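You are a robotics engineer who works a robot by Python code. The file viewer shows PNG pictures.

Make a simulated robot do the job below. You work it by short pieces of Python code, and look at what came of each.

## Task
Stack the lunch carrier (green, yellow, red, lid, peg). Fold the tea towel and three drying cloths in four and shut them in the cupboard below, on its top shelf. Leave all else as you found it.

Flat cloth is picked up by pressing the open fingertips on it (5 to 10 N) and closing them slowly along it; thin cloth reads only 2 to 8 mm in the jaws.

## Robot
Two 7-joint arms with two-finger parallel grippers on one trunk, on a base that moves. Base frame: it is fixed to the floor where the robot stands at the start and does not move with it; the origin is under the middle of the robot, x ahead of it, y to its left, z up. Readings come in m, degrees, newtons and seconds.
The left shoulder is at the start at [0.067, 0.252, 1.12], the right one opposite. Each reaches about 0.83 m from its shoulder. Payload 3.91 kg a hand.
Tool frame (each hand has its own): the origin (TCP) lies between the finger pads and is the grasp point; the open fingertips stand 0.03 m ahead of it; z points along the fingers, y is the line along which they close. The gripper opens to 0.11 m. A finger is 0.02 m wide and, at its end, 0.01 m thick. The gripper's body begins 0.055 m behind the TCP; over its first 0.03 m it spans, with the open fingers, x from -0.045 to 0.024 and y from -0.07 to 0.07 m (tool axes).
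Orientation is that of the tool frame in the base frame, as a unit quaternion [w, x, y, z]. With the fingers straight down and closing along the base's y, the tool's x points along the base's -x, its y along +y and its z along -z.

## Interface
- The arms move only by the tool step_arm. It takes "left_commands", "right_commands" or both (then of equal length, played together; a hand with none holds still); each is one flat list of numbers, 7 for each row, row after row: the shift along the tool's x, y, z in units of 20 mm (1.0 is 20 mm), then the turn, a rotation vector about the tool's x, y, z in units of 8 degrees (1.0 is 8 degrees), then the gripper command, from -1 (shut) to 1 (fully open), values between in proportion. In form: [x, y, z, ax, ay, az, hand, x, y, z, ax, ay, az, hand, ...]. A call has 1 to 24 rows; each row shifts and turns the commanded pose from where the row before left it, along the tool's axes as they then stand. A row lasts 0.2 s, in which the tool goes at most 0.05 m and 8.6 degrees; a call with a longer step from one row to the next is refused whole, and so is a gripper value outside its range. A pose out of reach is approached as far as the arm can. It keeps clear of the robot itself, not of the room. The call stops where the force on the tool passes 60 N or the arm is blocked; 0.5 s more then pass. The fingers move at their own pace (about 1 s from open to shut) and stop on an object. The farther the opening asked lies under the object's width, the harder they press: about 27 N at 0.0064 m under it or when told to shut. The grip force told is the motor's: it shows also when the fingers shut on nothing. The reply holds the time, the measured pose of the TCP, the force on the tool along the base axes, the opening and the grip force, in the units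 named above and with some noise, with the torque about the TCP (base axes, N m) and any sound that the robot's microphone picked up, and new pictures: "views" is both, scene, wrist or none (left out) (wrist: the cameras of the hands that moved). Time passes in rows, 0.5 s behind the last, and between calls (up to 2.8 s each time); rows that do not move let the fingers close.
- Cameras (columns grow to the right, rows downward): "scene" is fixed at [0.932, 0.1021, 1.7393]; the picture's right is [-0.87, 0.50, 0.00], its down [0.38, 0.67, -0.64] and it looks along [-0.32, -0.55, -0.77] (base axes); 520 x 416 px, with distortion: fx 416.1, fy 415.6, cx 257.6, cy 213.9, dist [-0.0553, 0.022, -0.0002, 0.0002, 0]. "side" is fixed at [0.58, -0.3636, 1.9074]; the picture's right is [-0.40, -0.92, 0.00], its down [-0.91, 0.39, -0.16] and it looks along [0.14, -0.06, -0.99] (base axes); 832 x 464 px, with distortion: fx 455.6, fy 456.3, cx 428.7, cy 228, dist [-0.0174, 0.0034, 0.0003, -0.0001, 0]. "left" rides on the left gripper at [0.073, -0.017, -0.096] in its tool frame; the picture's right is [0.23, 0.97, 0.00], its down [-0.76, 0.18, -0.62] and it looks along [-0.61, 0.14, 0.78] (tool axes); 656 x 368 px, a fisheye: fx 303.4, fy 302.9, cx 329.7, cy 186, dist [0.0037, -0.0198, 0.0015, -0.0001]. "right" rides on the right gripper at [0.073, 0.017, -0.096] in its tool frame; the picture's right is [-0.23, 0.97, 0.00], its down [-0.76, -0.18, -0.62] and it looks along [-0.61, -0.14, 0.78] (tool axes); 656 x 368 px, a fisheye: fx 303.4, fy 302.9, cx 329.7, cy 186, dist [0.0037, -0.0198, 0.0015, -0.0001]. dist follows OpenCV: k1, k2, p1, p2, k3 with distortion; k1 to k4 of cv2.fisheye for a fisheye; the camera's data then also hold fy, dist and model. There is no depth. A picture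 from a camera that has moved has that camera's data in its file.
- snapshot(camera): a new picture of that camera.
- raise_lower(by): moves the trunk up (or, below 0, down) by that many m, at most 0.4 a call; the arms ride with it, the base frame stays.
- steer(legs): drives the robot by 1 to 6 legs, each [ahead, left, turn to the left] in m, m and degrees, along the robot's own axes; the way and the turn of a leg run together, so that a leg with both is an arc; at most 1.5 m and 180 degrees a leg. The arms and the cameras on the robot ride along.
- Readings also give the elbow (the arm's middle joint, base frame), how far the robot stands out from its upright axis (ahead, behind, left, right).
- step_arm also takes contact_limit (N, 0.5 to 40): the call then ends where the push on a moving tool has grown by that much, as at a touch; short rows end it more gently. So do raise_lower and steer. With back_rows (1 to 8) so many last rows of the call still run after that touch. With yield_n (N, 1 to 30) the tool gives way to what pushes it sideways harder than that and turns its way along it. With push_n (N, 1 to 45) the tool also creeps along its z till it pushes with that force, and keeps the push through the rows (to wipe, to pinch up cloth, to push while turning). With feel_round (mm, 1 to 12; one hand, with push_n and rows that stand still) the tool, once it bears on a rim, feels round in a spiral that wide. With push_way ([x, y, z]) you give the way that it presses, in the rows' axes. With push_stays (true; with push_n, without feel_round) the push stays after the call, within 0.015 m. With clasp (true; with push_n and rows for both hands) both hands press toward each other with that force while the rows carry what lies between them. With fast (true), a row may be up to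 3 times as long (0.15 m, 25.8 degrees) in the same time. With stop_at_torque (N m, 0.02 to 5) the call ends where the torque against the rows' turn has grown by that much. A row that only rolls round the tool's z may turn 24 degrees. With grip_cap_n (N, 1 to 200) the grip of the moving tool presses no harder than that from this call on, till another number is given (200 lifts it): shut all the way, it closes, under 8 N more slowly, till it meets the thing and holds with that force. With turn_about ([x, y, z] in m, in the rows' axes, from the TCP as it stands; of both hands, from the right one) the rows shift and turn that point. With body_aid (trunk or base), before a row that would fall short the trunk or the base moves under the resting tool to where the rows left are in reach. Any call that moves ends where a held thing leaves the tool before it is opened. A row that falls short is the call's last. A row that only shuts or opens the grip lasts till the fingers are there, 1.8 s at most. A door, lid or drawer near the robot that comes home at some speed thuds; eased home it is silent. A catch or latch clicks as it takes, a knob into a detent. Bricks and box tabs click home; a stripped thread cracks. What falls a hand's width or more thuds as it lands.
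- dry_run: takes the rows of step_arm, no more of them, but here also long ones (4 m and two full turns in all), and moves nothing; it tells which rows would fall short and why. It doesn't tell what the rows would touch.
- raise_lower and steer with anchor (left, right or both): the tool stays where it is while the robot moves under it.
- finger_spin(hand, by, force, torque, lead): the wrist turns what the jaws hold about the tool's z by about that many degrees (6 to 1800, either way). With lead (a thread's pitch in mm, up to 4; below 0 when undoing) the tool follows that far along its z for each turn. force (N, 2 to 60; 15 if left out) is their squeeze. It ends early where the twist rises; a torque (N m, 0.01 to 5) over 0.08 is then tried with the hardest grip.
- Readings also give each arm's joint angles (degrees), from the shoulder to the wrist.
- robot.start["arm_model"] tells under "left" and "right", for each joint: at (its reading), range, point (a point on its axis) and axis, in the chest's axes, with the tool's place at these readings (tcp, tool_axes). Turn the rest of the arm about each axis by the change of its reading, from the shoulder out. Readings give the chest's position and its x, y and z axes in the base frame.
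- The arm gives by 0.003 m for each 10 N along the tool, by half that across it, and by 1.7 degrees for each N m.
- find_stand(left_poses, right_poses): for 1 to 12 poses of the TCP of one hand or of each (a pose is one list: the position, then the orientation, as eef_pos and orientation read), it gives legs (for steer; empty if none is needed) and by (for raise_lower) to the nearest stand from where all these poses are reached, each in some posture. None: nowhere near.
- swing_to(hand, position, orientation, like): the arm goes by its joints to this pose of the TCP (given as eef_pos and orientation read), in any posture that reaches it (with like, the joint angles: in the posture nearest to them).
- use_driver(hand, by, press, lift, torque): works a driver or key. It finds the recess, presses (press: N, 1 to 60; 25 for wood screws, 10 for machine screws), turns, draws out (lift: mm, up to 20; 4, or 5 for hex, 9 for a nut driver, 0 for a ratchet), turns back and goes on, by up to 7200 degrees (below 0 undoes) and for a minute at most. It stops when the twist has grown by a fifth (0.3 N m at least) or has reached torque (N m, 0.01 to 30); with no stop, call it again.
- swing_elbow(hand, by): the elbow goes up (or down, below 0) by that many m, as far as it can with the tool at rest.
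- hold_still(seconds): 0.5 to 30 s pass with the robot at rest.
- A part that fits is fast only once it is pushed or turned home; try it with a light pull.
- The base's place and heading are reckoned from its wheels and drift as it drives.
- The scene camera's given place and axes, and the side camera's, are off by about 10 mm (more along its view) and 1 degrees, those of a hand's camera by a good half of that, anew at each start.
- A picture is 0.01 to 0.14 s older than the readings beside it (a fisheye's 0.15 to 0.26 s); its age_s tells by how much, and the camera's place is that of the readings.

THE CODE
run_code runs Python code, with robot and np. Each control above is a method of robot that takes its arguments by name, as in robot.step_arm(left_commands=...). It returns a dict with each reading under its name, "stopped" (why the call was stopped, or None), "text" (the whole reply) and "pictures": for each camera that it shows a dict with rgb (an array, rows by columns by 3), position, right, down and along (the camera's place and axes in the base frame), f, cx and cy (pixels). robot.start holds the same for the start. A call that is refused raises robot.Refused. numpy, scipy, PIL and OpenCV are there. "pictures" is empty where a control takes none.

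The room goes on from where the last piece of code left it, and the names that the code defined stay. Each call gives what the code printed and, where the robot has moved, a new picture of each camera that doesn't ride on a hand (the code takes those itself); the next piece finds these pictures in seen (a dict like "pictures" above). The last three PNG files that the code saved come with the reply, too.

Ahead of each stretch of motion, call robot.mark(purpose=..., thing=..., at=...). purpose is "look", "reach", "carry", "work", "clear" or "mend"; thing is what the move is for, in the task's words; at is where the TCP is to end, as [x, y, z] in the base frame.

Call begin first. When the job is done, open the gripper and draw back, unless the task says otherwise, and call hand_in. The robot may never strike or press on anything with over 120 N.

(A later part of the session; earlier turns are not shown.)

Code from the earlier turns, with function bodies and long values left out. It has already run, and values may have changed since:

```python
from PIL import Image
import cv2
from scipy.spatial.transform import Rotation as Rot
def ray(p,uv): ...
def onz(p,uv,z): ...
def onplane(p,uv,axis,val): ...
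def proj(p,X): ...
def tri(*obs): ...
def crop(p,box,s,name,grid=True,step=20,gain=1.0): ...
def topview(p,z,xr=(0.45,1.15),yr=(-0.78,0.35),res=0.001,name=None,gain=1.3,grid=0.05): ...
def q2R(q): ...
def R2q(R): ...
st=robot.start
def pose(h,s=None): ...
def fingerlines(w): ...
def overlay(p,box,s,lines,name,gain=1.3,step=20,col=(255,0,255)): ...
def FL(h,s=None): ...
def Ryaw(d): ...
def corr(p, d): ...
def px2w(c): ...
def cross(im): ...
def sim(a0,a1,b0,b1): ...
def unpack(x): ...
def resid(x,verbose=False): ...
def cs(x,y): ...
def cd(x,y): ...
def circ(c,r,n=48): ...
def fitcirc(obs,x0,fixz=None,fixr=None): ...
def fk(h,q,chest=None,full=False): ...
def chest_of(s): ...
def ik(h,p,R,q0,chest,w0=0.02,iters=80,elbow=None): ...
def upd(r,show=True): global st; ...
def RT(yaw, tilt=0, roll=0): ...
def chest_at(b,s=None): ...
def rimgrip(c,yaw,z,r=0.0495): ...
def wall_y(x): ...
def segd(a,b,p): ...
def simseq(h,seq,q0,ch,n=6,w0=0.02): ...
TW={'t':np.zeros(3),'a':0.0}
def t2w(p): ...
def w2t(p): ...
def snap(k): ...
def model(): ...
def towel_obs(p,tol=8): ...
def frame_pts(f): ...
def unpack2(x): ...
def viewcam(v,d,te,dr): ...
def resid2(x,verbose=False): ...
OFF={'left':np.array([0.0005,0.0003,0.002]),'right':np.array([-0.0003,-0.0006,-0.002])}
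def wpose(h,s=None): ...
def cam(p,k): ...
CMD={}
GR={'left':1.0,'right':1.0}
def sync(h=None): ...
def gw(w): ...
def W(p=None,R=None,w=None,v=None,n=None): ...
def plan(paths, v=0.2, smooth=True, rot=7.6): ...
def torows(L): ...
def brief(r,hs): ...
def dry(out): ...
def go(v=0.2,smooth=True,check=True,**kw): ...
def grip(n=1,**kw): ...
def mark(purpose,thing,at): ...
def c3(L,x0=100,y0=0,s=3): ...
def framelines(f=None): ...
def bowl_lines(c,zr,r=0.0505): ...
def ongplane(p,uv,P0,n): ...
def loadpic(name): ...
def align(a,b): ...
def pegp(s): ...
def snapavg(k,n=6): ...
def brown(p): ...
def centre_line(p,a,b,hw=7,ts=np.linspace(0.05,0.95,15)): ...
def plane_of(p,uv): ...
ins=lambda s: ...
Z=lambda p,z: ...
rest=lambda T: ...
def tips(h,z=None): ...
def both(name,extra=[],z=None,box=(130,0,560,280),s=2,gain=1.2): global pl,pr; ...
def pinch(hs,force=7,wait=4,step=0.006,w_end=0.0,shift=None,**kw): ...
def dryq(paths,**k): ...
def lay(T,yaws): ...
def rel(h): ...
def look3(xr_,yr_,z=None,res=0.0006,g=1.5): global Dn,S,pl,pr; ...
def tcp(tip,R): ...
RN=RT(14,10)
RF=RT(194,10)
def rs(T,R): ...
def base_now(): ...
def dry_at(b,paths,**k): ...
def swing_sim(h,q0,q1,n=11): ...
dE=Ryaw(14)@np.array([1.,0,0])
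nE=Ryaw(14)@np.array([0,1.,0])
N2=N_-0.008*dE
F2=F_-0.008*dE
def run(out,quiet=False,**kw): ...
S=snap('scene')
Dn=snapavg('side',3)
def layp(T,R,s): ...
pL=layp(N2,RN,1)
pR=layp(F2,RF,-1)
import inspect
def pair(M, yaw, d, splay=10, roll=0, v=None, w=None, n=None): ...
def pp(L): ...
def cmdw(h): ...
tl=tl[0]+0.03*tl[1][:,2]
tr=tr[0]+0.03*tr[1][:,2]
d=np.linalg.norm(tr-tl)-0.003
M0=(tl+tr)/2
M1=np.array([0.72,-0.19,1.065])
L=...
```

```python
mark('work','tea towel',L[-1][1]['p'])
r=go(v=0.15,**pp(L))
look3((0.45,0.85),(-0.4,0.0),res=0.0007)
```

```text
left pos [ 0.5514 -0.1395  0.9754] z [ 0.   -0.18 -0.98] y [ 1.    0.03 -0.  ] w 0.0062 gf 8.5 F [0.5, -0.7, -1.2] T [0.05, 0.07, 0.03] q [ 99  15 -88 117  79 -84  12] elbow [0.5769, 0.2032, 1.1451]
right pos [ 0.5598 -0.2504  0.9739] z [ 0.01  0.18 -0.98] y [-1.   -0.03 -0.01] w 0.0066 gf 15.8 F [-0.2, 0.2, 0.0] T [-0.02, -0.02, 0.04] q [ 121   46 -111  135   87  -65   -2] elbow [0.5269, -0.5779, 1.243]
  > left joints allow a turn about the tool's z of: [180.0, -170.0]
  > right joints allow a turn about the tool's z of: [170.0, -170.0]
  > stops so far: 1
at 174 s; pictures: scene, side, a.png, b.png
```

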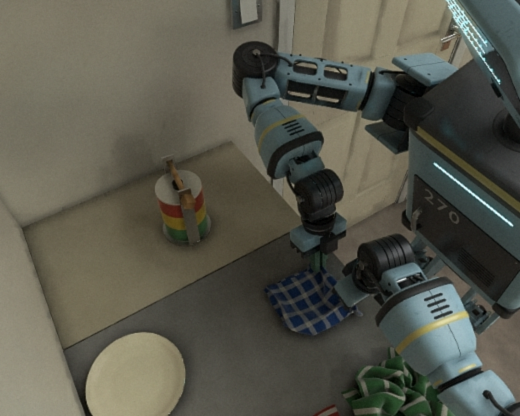

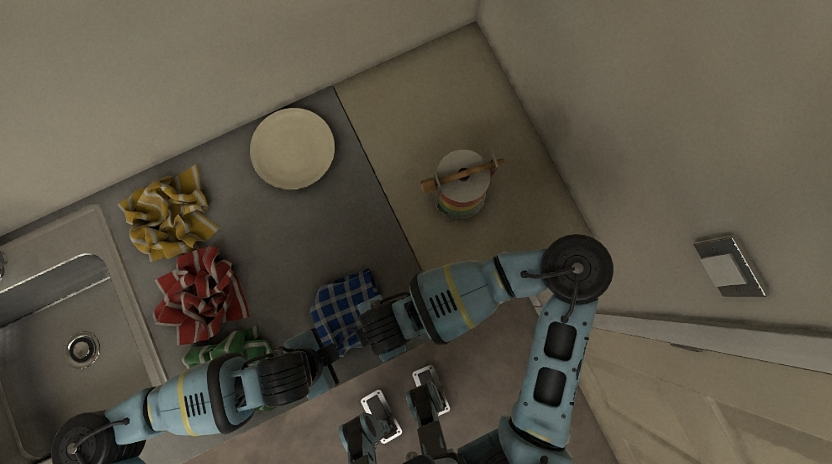

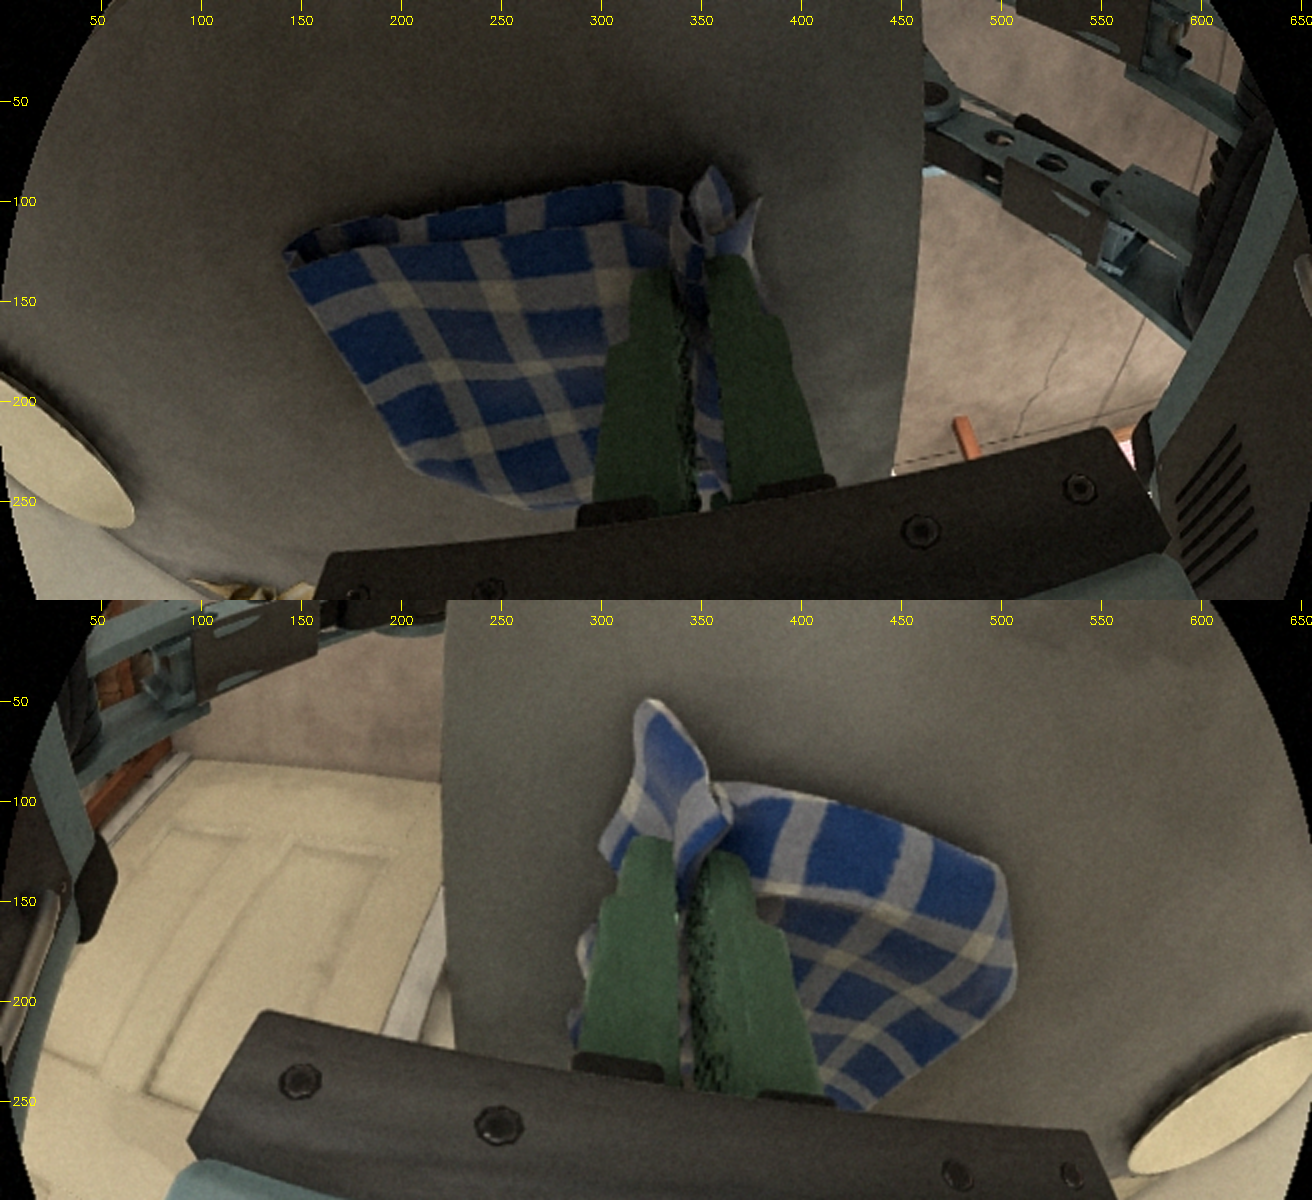

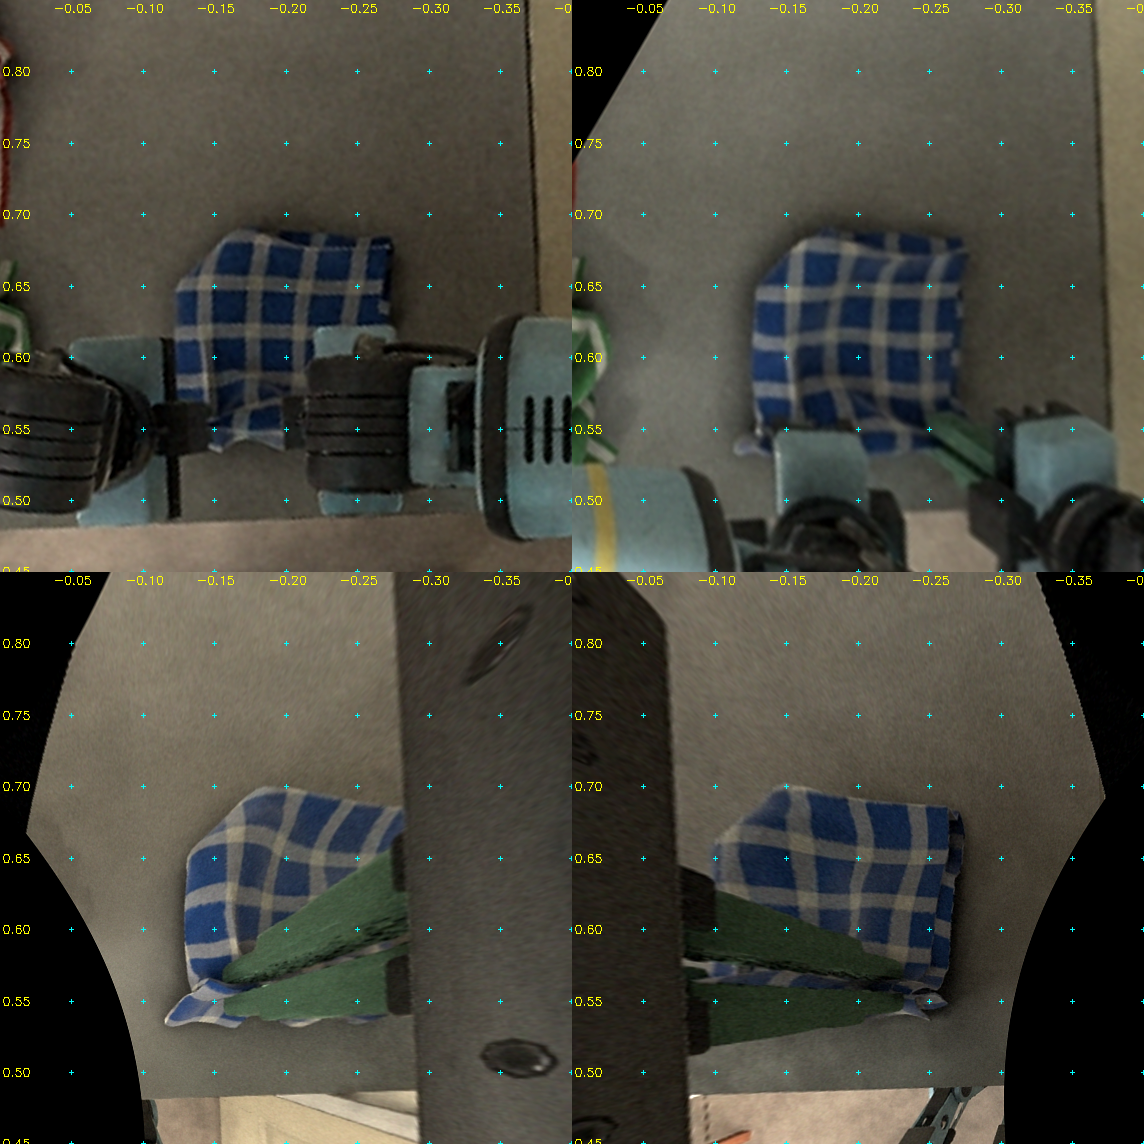

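```python
def unpinch(hs,w_end,force=7,wait=3,step=0.007,shift=None,w_start=0.006,**kw):
    out={}; n=int(np.ceil((w_end-w_start)/step))
    for h in hs:
        p,R=CMD[h]; L=[(p,R,GR[h])]*(wait+1); sh=np.zeros(3) if not shift or h not in shift else Ryaw(-TW['a'])@np.array(shift[h],float)
        for k in range(1,n+1): L.append((p+sh*k/n,R,gw(w_start+(w_end-w_start)*k/n)))
        L.append(L[-1]); out[h]=L
    return run(out,push_n=force,**kw)
L=[pair((0.562,-0.196,0.928),-88,d,v=0.06),pair((0.561,-0.196,0.918),-88,d,v=0.05)]
mark('work','tea towel',L[-1][1]['p'])
go(**pp(L),smooth=False)
both('a.png')
r=unpinch(['left','right'],0.055,force=6,shift={'left':(-0.032,0,0),'right':(-0.032,0,0)})
both('c.png')
```

```text
left pos [ 0.5575 -0.1398  0.9483] z [-0.   -0.17 -0.98] y [ 1.    0.03 -0.01] w 0.0062 gf 8.1 F [-0.1, -0.3, 1.3] T [0.05, -0.03, 0.04] q [ 98  15 -91 115  76 -81  10] elbow [0.575, 0.204, 1.135]
right pos [ 0.5662 -0.2507  0.9476] z [ 0.01  0.18 -0.98] y [-1.   -0.03 -0.01] w 0.0066 gf 15.4 F [-0.7, -0.1, 4.3] T [-0.05, -0.05, 0.03] q [ 118   45 -113  132   83  -63   -3] elbow [0.531, -0.575, 1.2281]
  > left joints allow a turn about the tool's z of: [180.0, -170.0]
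  > right joints allow a turn about the tool's z of: [170.0, -170.0]
  > stops so far: 1
left pos [ 0.5251 -0.1404  0.9442] z [ 0.01 -0.17 -0.98] y [ 1.    0.03 -0.  ] w 0.0552 gf 0.2 F [1.5, -0.8, 5.3] T [0.06, -0.07, 0.01] q [ 96  14 -92 121  74 -82  17] elbow [0.574, 0.1991, 1.1279]
right pos [ 0.5344 -0.2499  0.9463] z [ 0.01  0.18 -0.98] y [-1.   -0.03 -0.01] w 0.054 gf 0.0 F [0.9, 1.1, 6.4] T [-0.03, 0.02, -0.01] q [ 117   46 -113  138   78  -64    3] elbow [0.53, -0.5772, 1.2228]
  > left joints allow a turn about the tool's z of: [190.0, -170.0]
  > right joints allow a turn about the tool's z of: [170.0, -180.0]
  > stops so far: 1
at 178 s; pictures: scene, side, a.png, c.png
```

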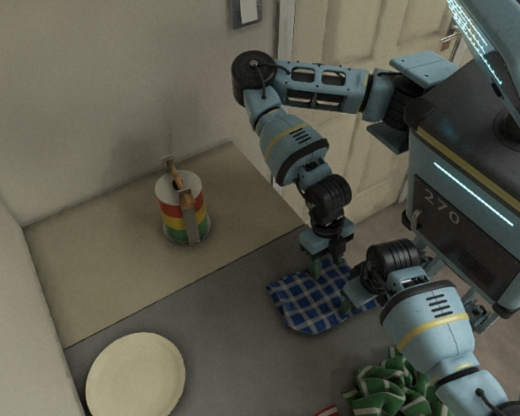

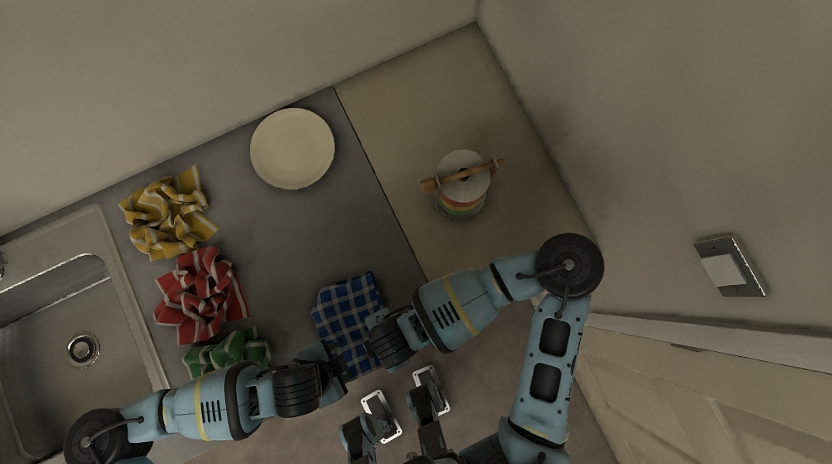

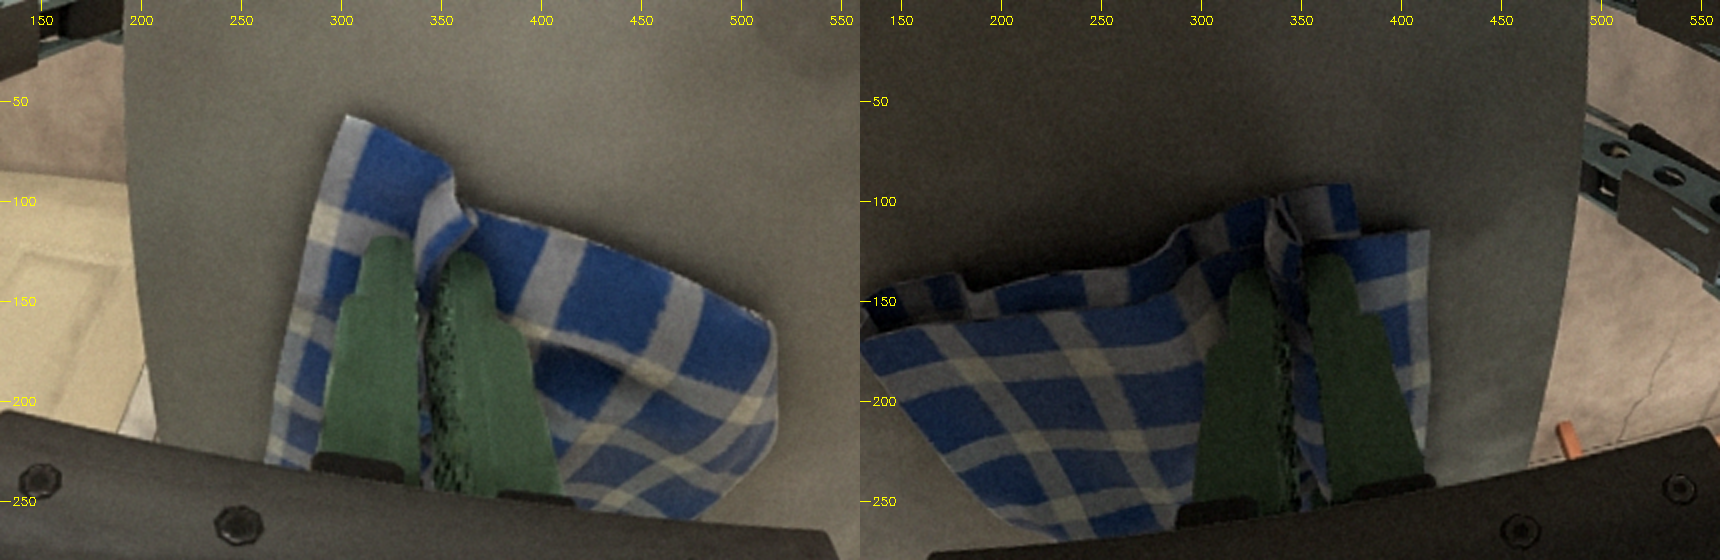

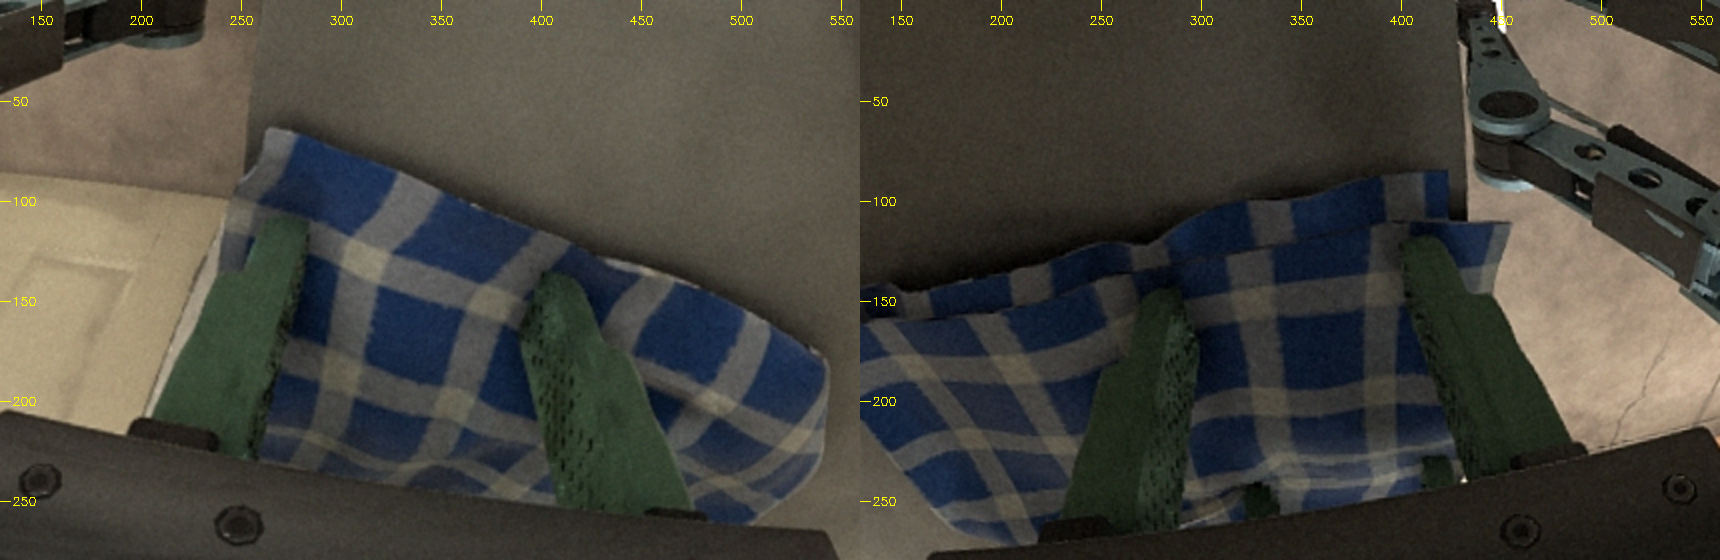

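```python
pl_,Rl_=wpose('left'); pr_,Rr_=wpose('right')
P=dict(left=[W(pl_+[0.003,0,0.035],v=0.1),W((0.66,-0.02,1.10),RT(-45,20),0.06)],right=[W(pr_+[0.003,0,0.035],v=0.1),W((0.62,-0.27,1.10),RT(45,20),0.08)])
print(dryq(P))
mark('clear','tea towel',(0.62,-0.27,1.10))
go(**P); sync()
look3((0.42,0.82),(-0.4,0.0),res=0.0007)
```

```text
every row is in reach
left pos [ 0.6608 -0.0196  1.1001] z [ 0.24 -0.24 -0.94] y [ 0.71  0.7  -0.  ] w 0.0582 gf 0.1 F [-0.2, -0.5, -0.6] T [0.04, -0.06, 0.05] q [108  36 -75 118  85 -87  34] elbow [0.5361, 0.317, 1.2031]
right pos [ 0.6203 -0.2701  1.1014] z [ 0.23  0.24 -0.94] y [-0.71  0.7   0.  ] w 0.0797 gf 0.0 F [-1.0, 0.0, -1.0] T [0.03, -0.15, -0.03] q [ 134   53 -101  131   96  -71   35] elbow [0.4872, -0.6069, 1.2891]
  > left joints allow a turn about the tool's z of: [200.0, -140.0]
  > right joints allow a turn about the tool's z of: [140.0, -200.0]
  > stops so far: 1
at 181 s; pictures: scene, side, a.png, b.png
```

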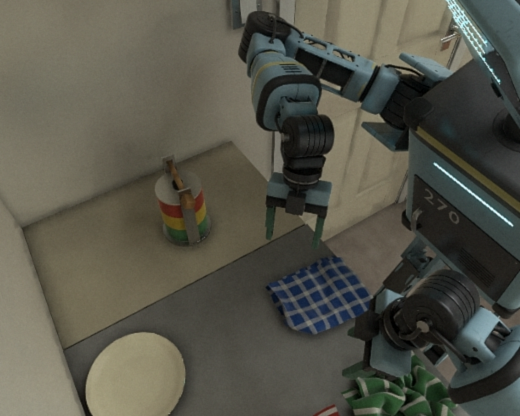

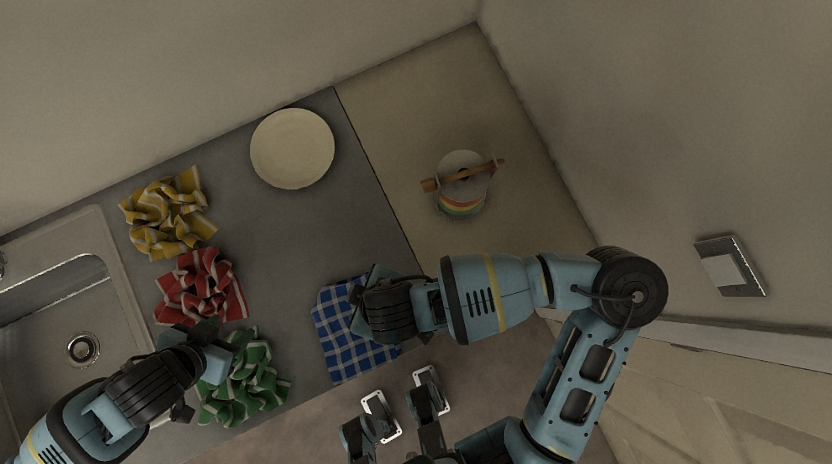

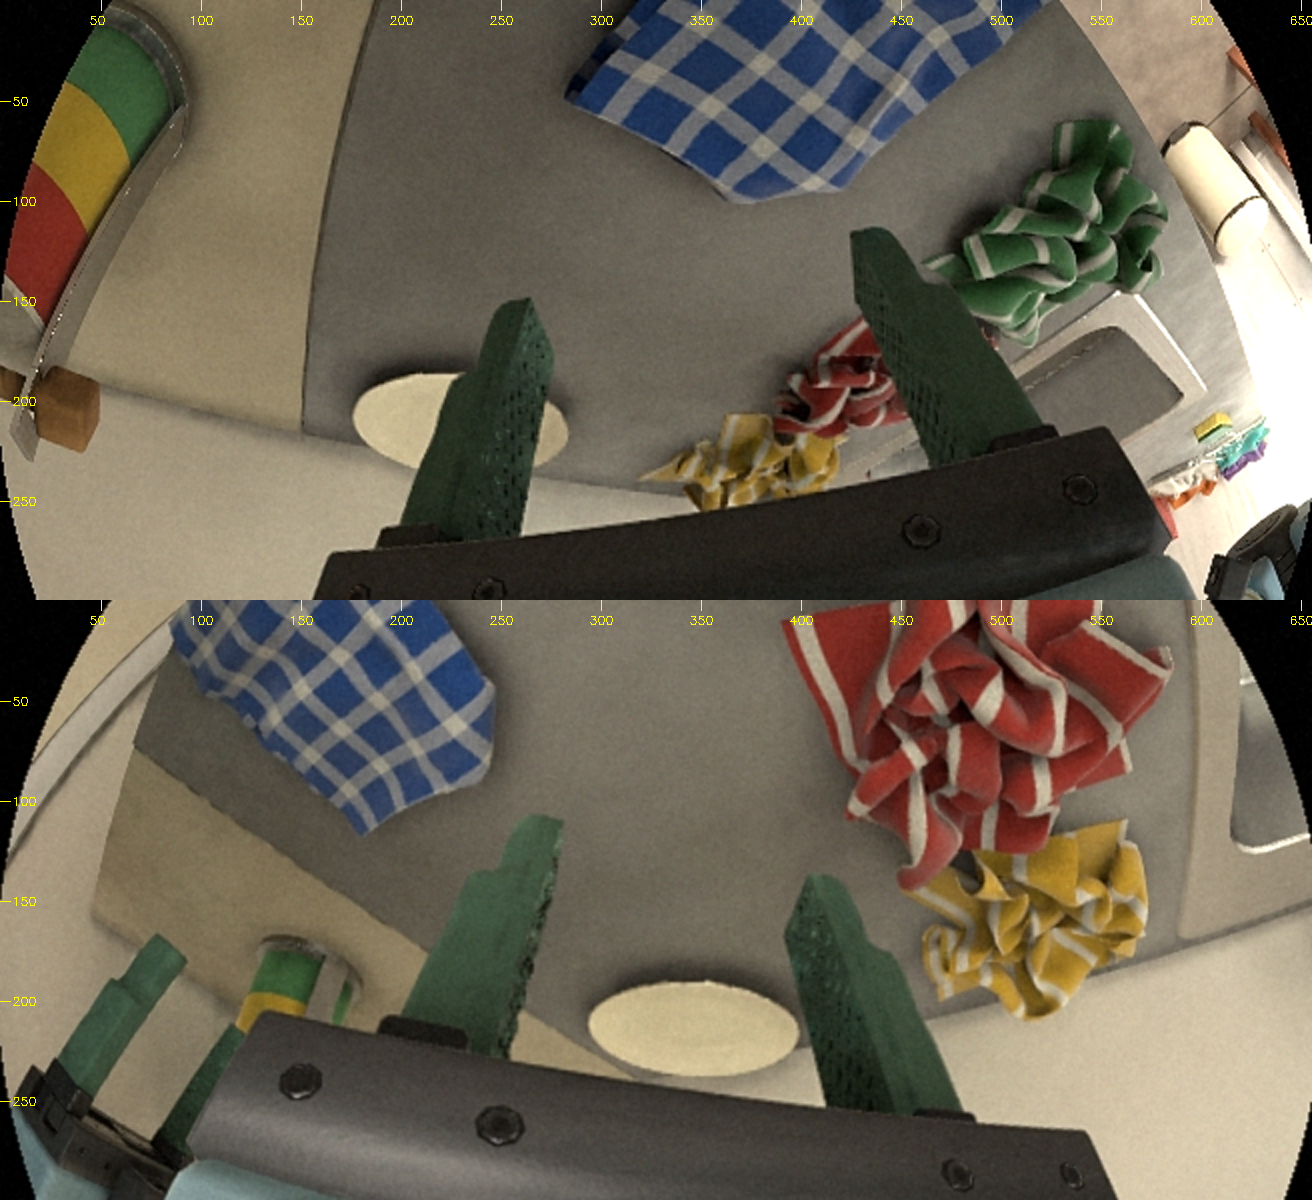

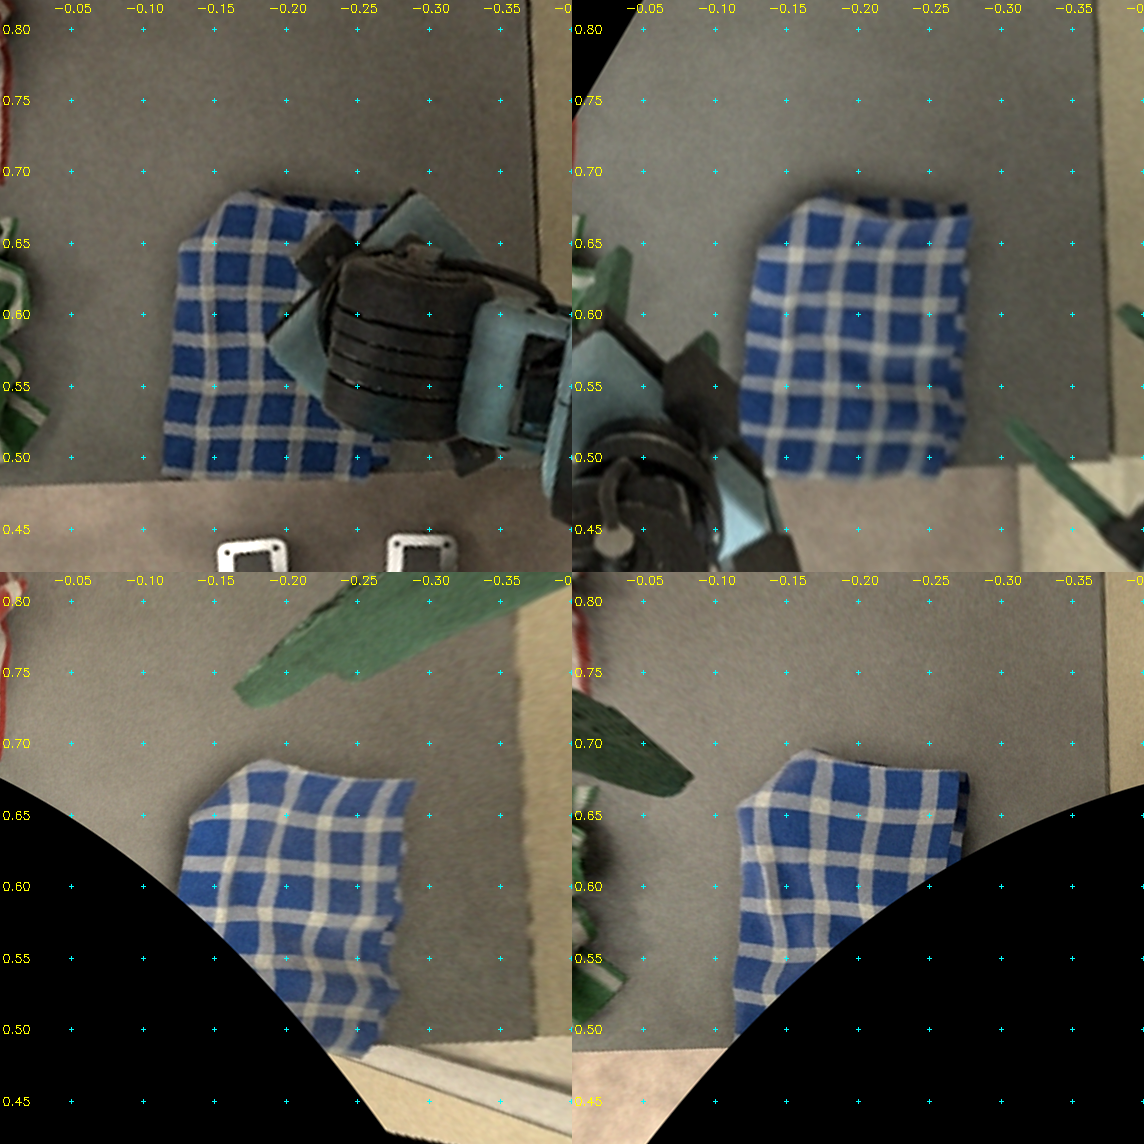

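```python
Dn=snapavg('side',4); S=snapavg('scene',4)
a=crop(Dn,(300,340,560,464),4,None,gain=1.5); b=crop(S,(340,100,520,380),3,None,gain=1.6)
H=max(a.shape[0],b.shape[0]); Image.fromarray(np.hstack([np.pad(a,((0,H-a.shape[0]),(0,0),(0,0))),np.pad(b,((0,H-b.shape[0]),(0,0),(0,0)))])).save('a.png')
for uv in [(362,396),(380,390),(403,432),(385,442),(413,373),(431,366),(450,408)]:
    print(uv,onz(Dn,uv,0.03).round(3))
print(st['stands out'],st['chest position'],base_now())
Hn=np.array([0.507,0.083,0]); K0=np.array([0.508,-0.313,0.752])
def doorpose(a,tilt=55,back=0.0,dyaw=0):
    Q=Ryaw(-a); R=RT(2.2-a+dyaw,tilt); p=Hn+Q@(K0-Hn)
    return p-(0.012+back)*R[:,2],R
for b in [(-0.05,-0.17,2),(-0.08,-0.15,2),(-0.03,-0.2,2)]:
  for tilt in (45,60):
    Ws=[W(*doorpose(0,tilt,0.08)),W(*doorpose(0,tilt))]+[W(*doorpose(a,tilt)) for a in range(15,121,15)]
    ps=[list(w['p'])+list(R2q(w['R'])) for w in Ws]
    print(b,tilt,dry_at(b,dict(left=Ws)))
```

```text
(362, 396) [0.32  0.024 0.03 ]
(380, 390) [ 0.312 -0.05   0.03 ]
(403, 432) [ 0.13 -0.07  0.03]
(385, 442) [0.124 0.008 0.03 ]
(413, 373) [ 0.319 -0.195  0.03 ]
(431, 366) [ 0.315 -0.271  0.03 ]
(450, 408) [ 0.138 -0.275  0.03 ]
[0.49, 0.28, 0.49, 0.57] [0.2442, -0.1158, 1.2085] [ 0.2198 -0.1189  1.7303]
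(-0.05, -0.17, 2) 45 left hand would fall short: row 8, 9 (row 8: the arm would meet the robot's body; short by 0.039 m and 0.0 degrees; another posture of the arm reaches the last pose)
(-0.05, -0.17, 2) 60 left hand would fall short: row 8, 9, 20, 21, 22, 23, 24 (row 8: the arm would meet the robot's body; short by 0.056 m and 0.0 degrees; another posture of the arm reaches the last pose)
(-0.08, -0.15, 2) 45 left hand would fall short: row 5, 6, 7, 8, 9, 10 (row 5: the arm would meet the other arm; short by 0.004 m and 1.0 degrees; another posture of the arm reaches the last pose)
(-0.08, -0.15, 2) 60 left hand would fall short: row 8, 9, 10, 20, 21, 22, 23, 24 (row 8: the arm would meet the robot's body; short by 0.05 m and 4.0 degrees; another posture of the arm reaches the last pose)
(-0.03, -0.2, 2) 45 every row is in reach
(-0.03, -0.2, 2) 60 left hand would fall short: row 20, 21, 22, 23, 24 (row 20: joint 3, 7 at its end ; short by 0.058 m and 8.0 degrees; another posture of the arm reaches the last pose)
at 181 s; pictures: scene, side, a.png
```

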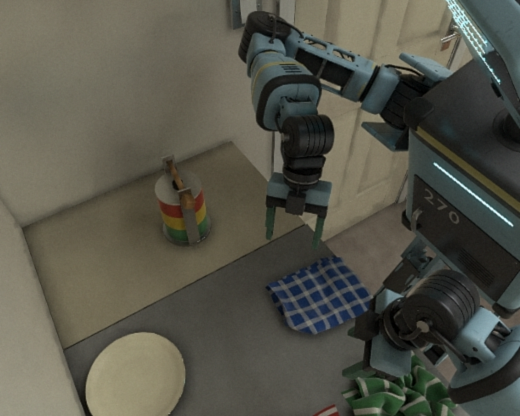

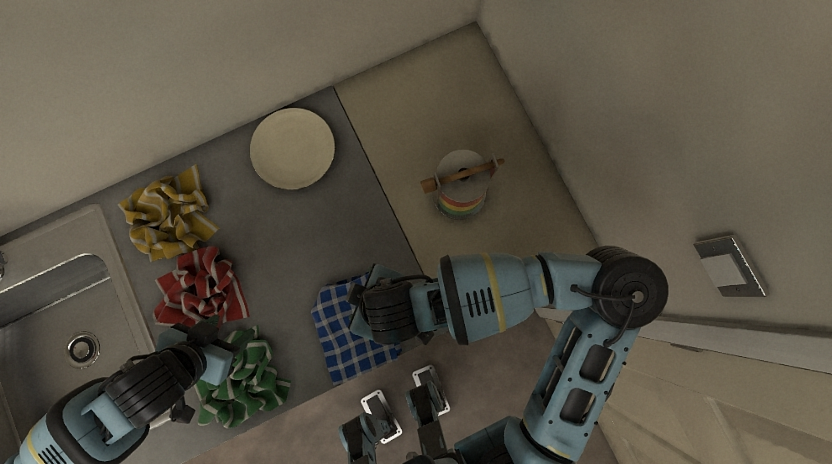

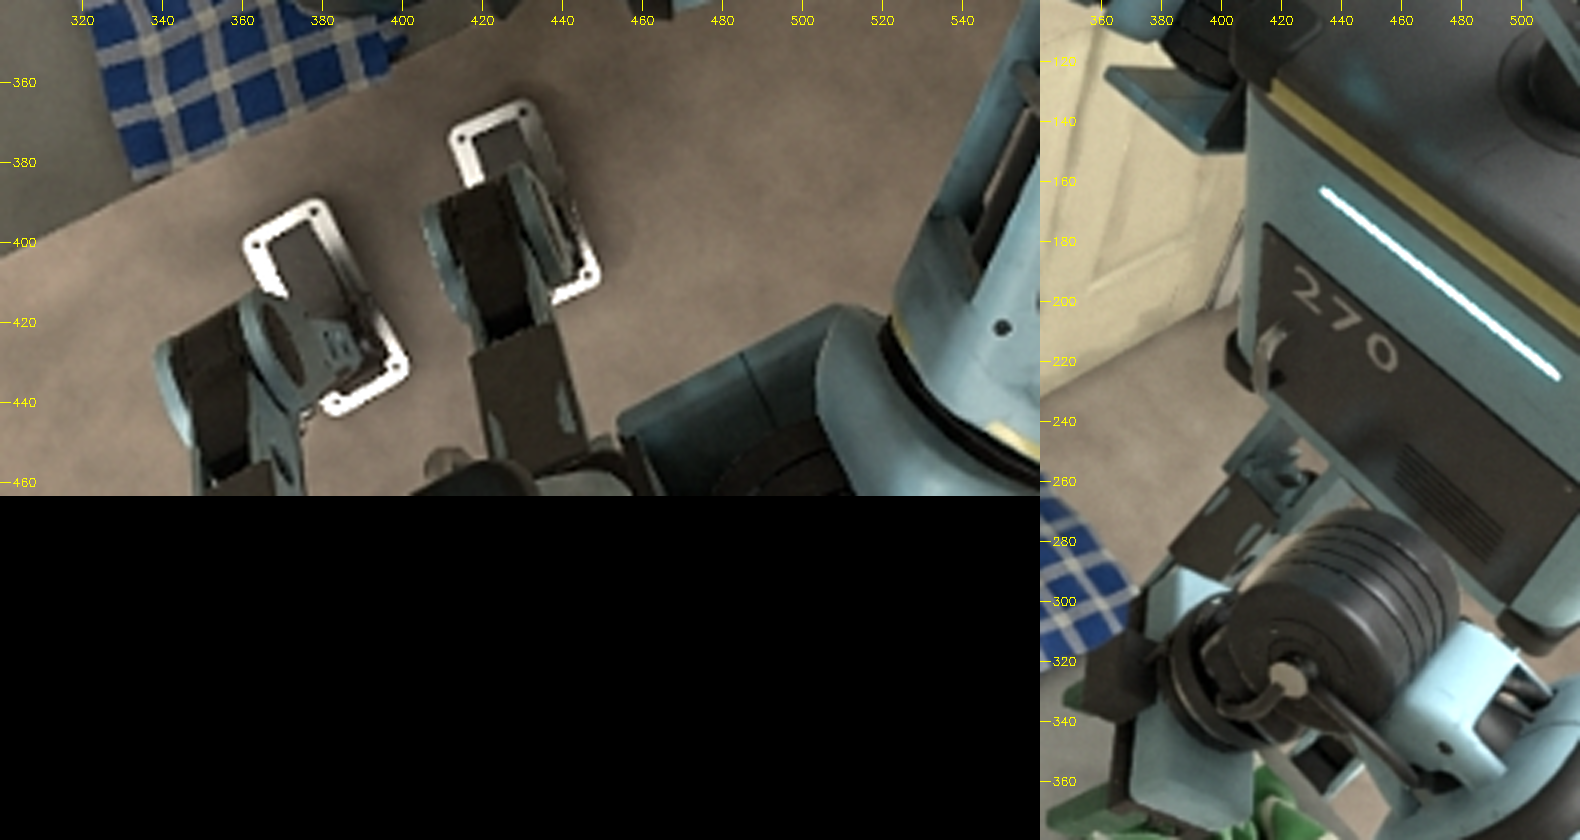

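```python
for z in (0.35,0.42,0.5): print(z,onz(Dn,(340,424),z).round(3),onz(Dn,(366,412),z).round(3),onz(Dn,(407,390),z).round(3),onz(Dn,(432,381),z).round(3))
print(tri((Dn,(432,381)),(S,(383,285))))
print('chest bottom-right corner', [onz(S,(404,222),z).round(3) for z in (0.85,0.9,0.95,1.0)])
for b in [(-0.09,-0.18,2),(-0.07,-0.2,2)]:
  for tilt,dy in ((45,0),(45,-15),(55,-15),(40,-15)):
    Ws=[W((0.40,-0.16,0.95),RT(-20,35))]+[W(*doorpose(0,tilt,0.07,dy)),W(*doorpose(0,tilt,0,dy))]+[W(*doorpose(a,tilt,0,dy*(1-a/45))) for a in range(15,121,15)]
    Wr=[W((0.48,-0.38,1.13),RT(20,35))]+[W()]*(len(Ws)-1)
    print(b,tilt,dy,dry_at(b,dict(left=Ws,right=Wr)))
b=(-0.09,-0.18,2)
ch=chest_at(b)
Ws=[W((0.40,-0.16,0.95),RT(-20,35))]+[W(*doorpose(0,45,0.07,0)),W(*doorpose(0,45,0,0))]+[W(*doorpose(a,45,0,0)) for a in range(15,121,15)]
simseq('left',[(str(k),w['p'],w['R']) for k,w in enumerate(Ws)],st['left_joint angles'],ch,n=3)
simseq('right',[('r',np.array((0.48,-0.38,1.13)),RT(20,35))],st['right_joint angles'],ch,n=6)
```

```text
0.35 [0.312 0.057 0.35 ] [ 0.313 -0.035  0.35 ] [ 0.322 -0.185  0.35 ] [ 0.315 -0.271  0.35 ]
0.42 [0.325 0.038 0.42 ] [ 0.325 -0.05   0.42 ] [ 0.334 -0.193  0.42 ] [ 0.327 -0.275  0.42 ]
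0.5 [0.338 0.016 0.5  ] [ 0.339 -0.067  0.5  ] [ 0.347 -0.202  0.5  ] [ 0.341 -0.28   0.5  ]
(array([ 0.3378, -0.2568,  0.6652]), [0.0452, 0.0452])
chest bottom-right corner [array([ 0.232, -0.287,  0.85 ]), array([ 0.271, -0.265,  0.9  ]), array([ 0.31 , -0.242,  0.95 ]), array([ 0.349, -0.219,  1.   ])]
(-0.09, -0.18, 2) 45 0 left hand would fall short: row 8, 9 (row 8: the arm would meet the robot's body; short by 0.02 m and 1.0 degrees; another posture of the arm reaches the last pose)
(-0.09, -0.18, 2) 45 -15 every row is in reach
(-0.09, -0.18, 2) 55 -15 every row is in reach
(-0.09, -0.18, 2) 40 -15 every row is in reach
(-0.07, -0.2, 2) 45 0 every row is in reach
(-0.07, -0.2, 2) 45 -15 every row is in reach
(-0.07, -0.2, 2) 55 -15 left hand would fall short: row 21, 22, 23, 24 (row 21: joint 3, 7 at its end ; short by 0.059 m and 5.0 degrees; another posture of the arm reaches the last pose)
(-0.07, -0.2, 2) 40 -15 every row is in reach
0        [ 94  22 -90 110  42 -76  70] err 0.000 0.0 elbow [0.249 0.182 1.117] wall 0.948 fore-up 0.580
1        [ 78 -18 -97  53  16 -70  91] err 0.000 0.0 elbow [ 0.208 -0.046  1.037] wall 0.722 fore-up 0.496
2        [ 78 -21 -96  34  16 -54  92] err 0.051 6.5 elbow [ 0.205 -0.063  1.044] wall 0.705 fore-up 0.458
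3        [  73   -7 -102   69   10  -64   89] err 0.000 0.0 elbow [0.207 0.014 1.004] wall 0.782 fore-up 0.573
4        [  72    7 -108   96    2  -66   87] err 0.000 0.0 elbow [0.203 0.098 0.993] wall 0.866 fore-up 0.673
5        [  72   22 -116  115   -7  -60   82] err 0.000 0.0 elbow [0.185 0.184 0.998] wall 0.952 fore-up 0.766
6        [  73   40 -124  126  -17  -45   74] err 0.000 0.0 elbow [0.147 0.276 1.03 ] wall 1.046 fore-up 0.849
7        [  79   59 -132  127  -25  -20   65] err 0.000 0.0 elbow [0.087 0.355 1.091] wall 1.127 fore-up 0.920
8        [  93   73 -142  119  -31   11   57] err 0.000 0.0 elbow [0.038 0.39  1.146] wall 1.164 fore-up 0.977
9        [  95   78 -136  102  -38   41   49] err 0.000 0.0 elbow [0.014 0.398 1.159] wall 1.173 fore-up 1.019
10       [  91   71 -128   78  -38   66   35] err 0.000 0.0 elbow [0.05  0.386 1.145] wall 1.159 fore-up 1.044
r        [127  51 -99 108  79 -65  43] err 0.000 0.0 elbow [ 0.191 -0.663  1.27 ] wall 0.106 fore-up 0.431
at 181 s; pictures: scene, side
```

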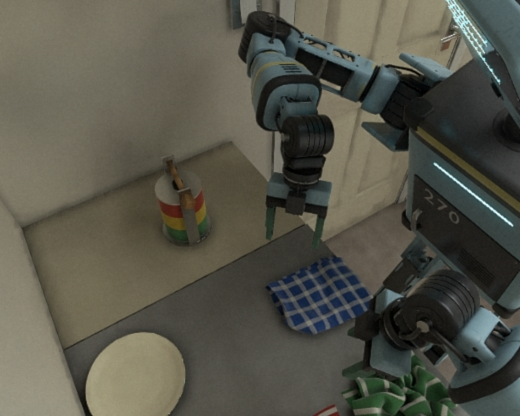

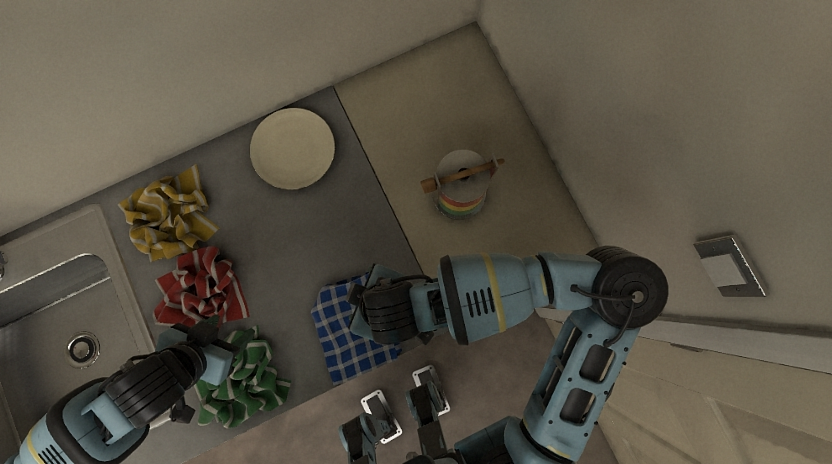

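```python
for b in [(-0.075,-0.17,2),(-0.08,-0.17,-4),(-0.085,-0.165,-8)]:
  for tilt,dy in ((45,-10),(50,-10),(50,0)):
    Ws=[W((0.40,-0.14,0.93),RT(-20,35))]+[W(*doorpose(0,tilt,0.07,dy)),W(*doorpose(0,tilt,0,dy))]+[W(*doorpose(a,tilt,0,dy*(1-a/45))) for a in range(15,121,15)]
    Wr=[W((0.46,-0.40,1.13),RT(20,35))]+[W()]*(len(Ws)-1)
    kn=np.array(b[:2])+(Ryaw(b[2])@[0.12,0.155,0])[:2]
    print(b,tilt,dy,'knee %.3f'%np.linalg.norm(kn-Hn[:2]),dry_at(b,dict(left=Ws,right=Wr))[:120],'|',dry_at(b,dict(left=Ws))[:120])
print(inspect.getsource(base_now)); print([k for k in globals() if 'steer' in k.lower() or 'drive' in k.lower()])
print(TW,OFF)
```

```text
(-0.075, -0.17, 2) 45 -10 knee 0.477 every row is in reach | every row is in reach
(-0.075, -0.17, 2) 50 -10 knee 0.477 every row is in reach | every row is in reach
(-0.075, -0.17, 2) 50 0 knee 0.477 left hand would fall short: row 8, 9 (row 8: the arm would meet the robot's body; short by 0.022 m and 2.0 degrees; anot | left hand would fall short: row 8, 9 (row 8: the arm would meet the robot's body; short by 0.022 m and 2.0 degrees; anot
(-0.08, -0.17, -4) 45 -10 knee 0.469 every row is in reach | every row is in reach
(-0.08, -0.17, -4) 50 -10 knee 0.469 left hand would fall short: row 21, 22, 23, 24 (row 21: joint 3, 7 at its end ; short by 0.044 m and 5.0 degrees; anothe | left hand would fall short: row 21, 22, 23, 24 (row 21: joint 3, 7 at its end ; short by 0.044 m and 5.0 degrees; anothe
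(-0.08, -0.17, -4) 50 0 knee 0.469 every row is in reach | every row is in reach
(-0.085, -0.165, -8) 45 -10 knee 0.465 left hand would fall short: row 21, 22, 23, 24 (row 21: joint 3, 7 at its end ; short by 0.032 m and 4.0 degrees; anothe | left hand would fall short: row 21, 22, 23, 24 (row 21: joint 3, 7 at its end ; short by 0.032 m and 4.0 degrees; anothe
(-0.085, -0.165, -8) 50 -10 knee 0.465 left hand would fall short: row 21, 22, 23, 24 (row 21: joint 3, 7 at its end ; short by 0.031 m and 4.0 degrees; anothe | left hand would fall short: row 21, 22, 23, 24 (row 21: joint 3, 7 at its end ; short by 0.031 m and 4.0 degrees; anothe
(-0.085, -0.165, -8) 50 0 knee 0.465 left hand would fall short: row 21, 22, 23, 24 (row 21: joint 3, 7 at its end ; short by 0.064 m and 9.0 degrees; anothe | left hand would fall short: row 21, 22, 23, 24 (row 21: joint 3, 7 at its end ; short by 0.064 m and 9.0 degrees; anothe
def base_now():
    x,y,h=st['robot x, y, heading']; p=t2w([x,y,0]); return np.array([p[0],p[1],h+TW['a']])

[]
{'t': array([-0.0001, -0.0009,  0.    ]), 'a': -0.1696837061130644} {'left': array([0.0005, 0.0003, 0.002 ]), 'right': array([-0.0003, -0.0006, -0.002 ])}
at 181 s; pictures: scene, side
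```

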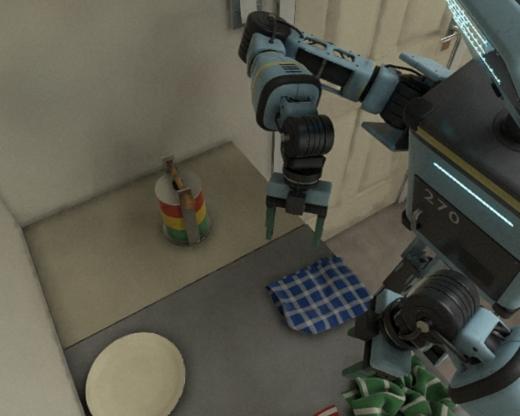

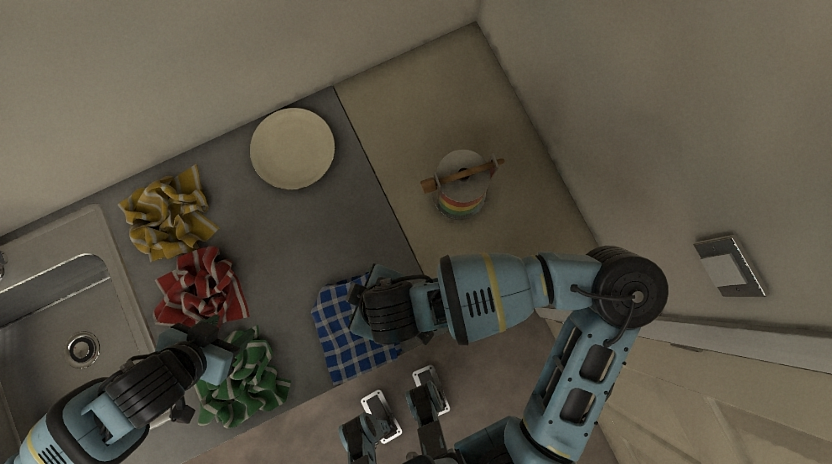

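```python
def drive(b,**kw):
    b0=base_now(); d=Ryaw(-b0[2])@np.array([b[0]-b0[0],b[1]-b0[1],0]); th=b[2]-b0[2]
    if abs(th)>0.5:
        d=Ryaw(-th/2)@d*(np.radians(th/2)/np.sin(np.radians(th/2)))
    r=robot.steer(legs=[[float(d[0]),float(d[1]),float(th if abs(th)>0.5 else 0)]],**kw); upd(r,False); sync()
    print('stopped',r['stopped'],'base',base_now().round(4)); brief(r,[]); return r
mark('reach','cupboard door',(0.33,-0.07,1.10))
r=drive((-0.075,-0.168,1.8))
pl=snap('left'); pr=snap('right')
Image.fromarray(np.vstack([crop(pl,(0,0,656,368),2,None,step=50,gain=1.2),crop(pr,(0,0,656,368),2,None,step=50,gain=1.2)])).save('a.png')
print(wpose('left')[0],wpose('right')[0],st['right_elbow'])
```

```text
stopped None base [-0.0782 -0.1723  2.0303]
  > stops so far: 1
[ 0.3621 -0.0674  1.1007] [ 0.3223 -0.3178  1.1013] [0.192, -0.657, 1.2888]
at 183 s; pictures: scene, side, a.png
```

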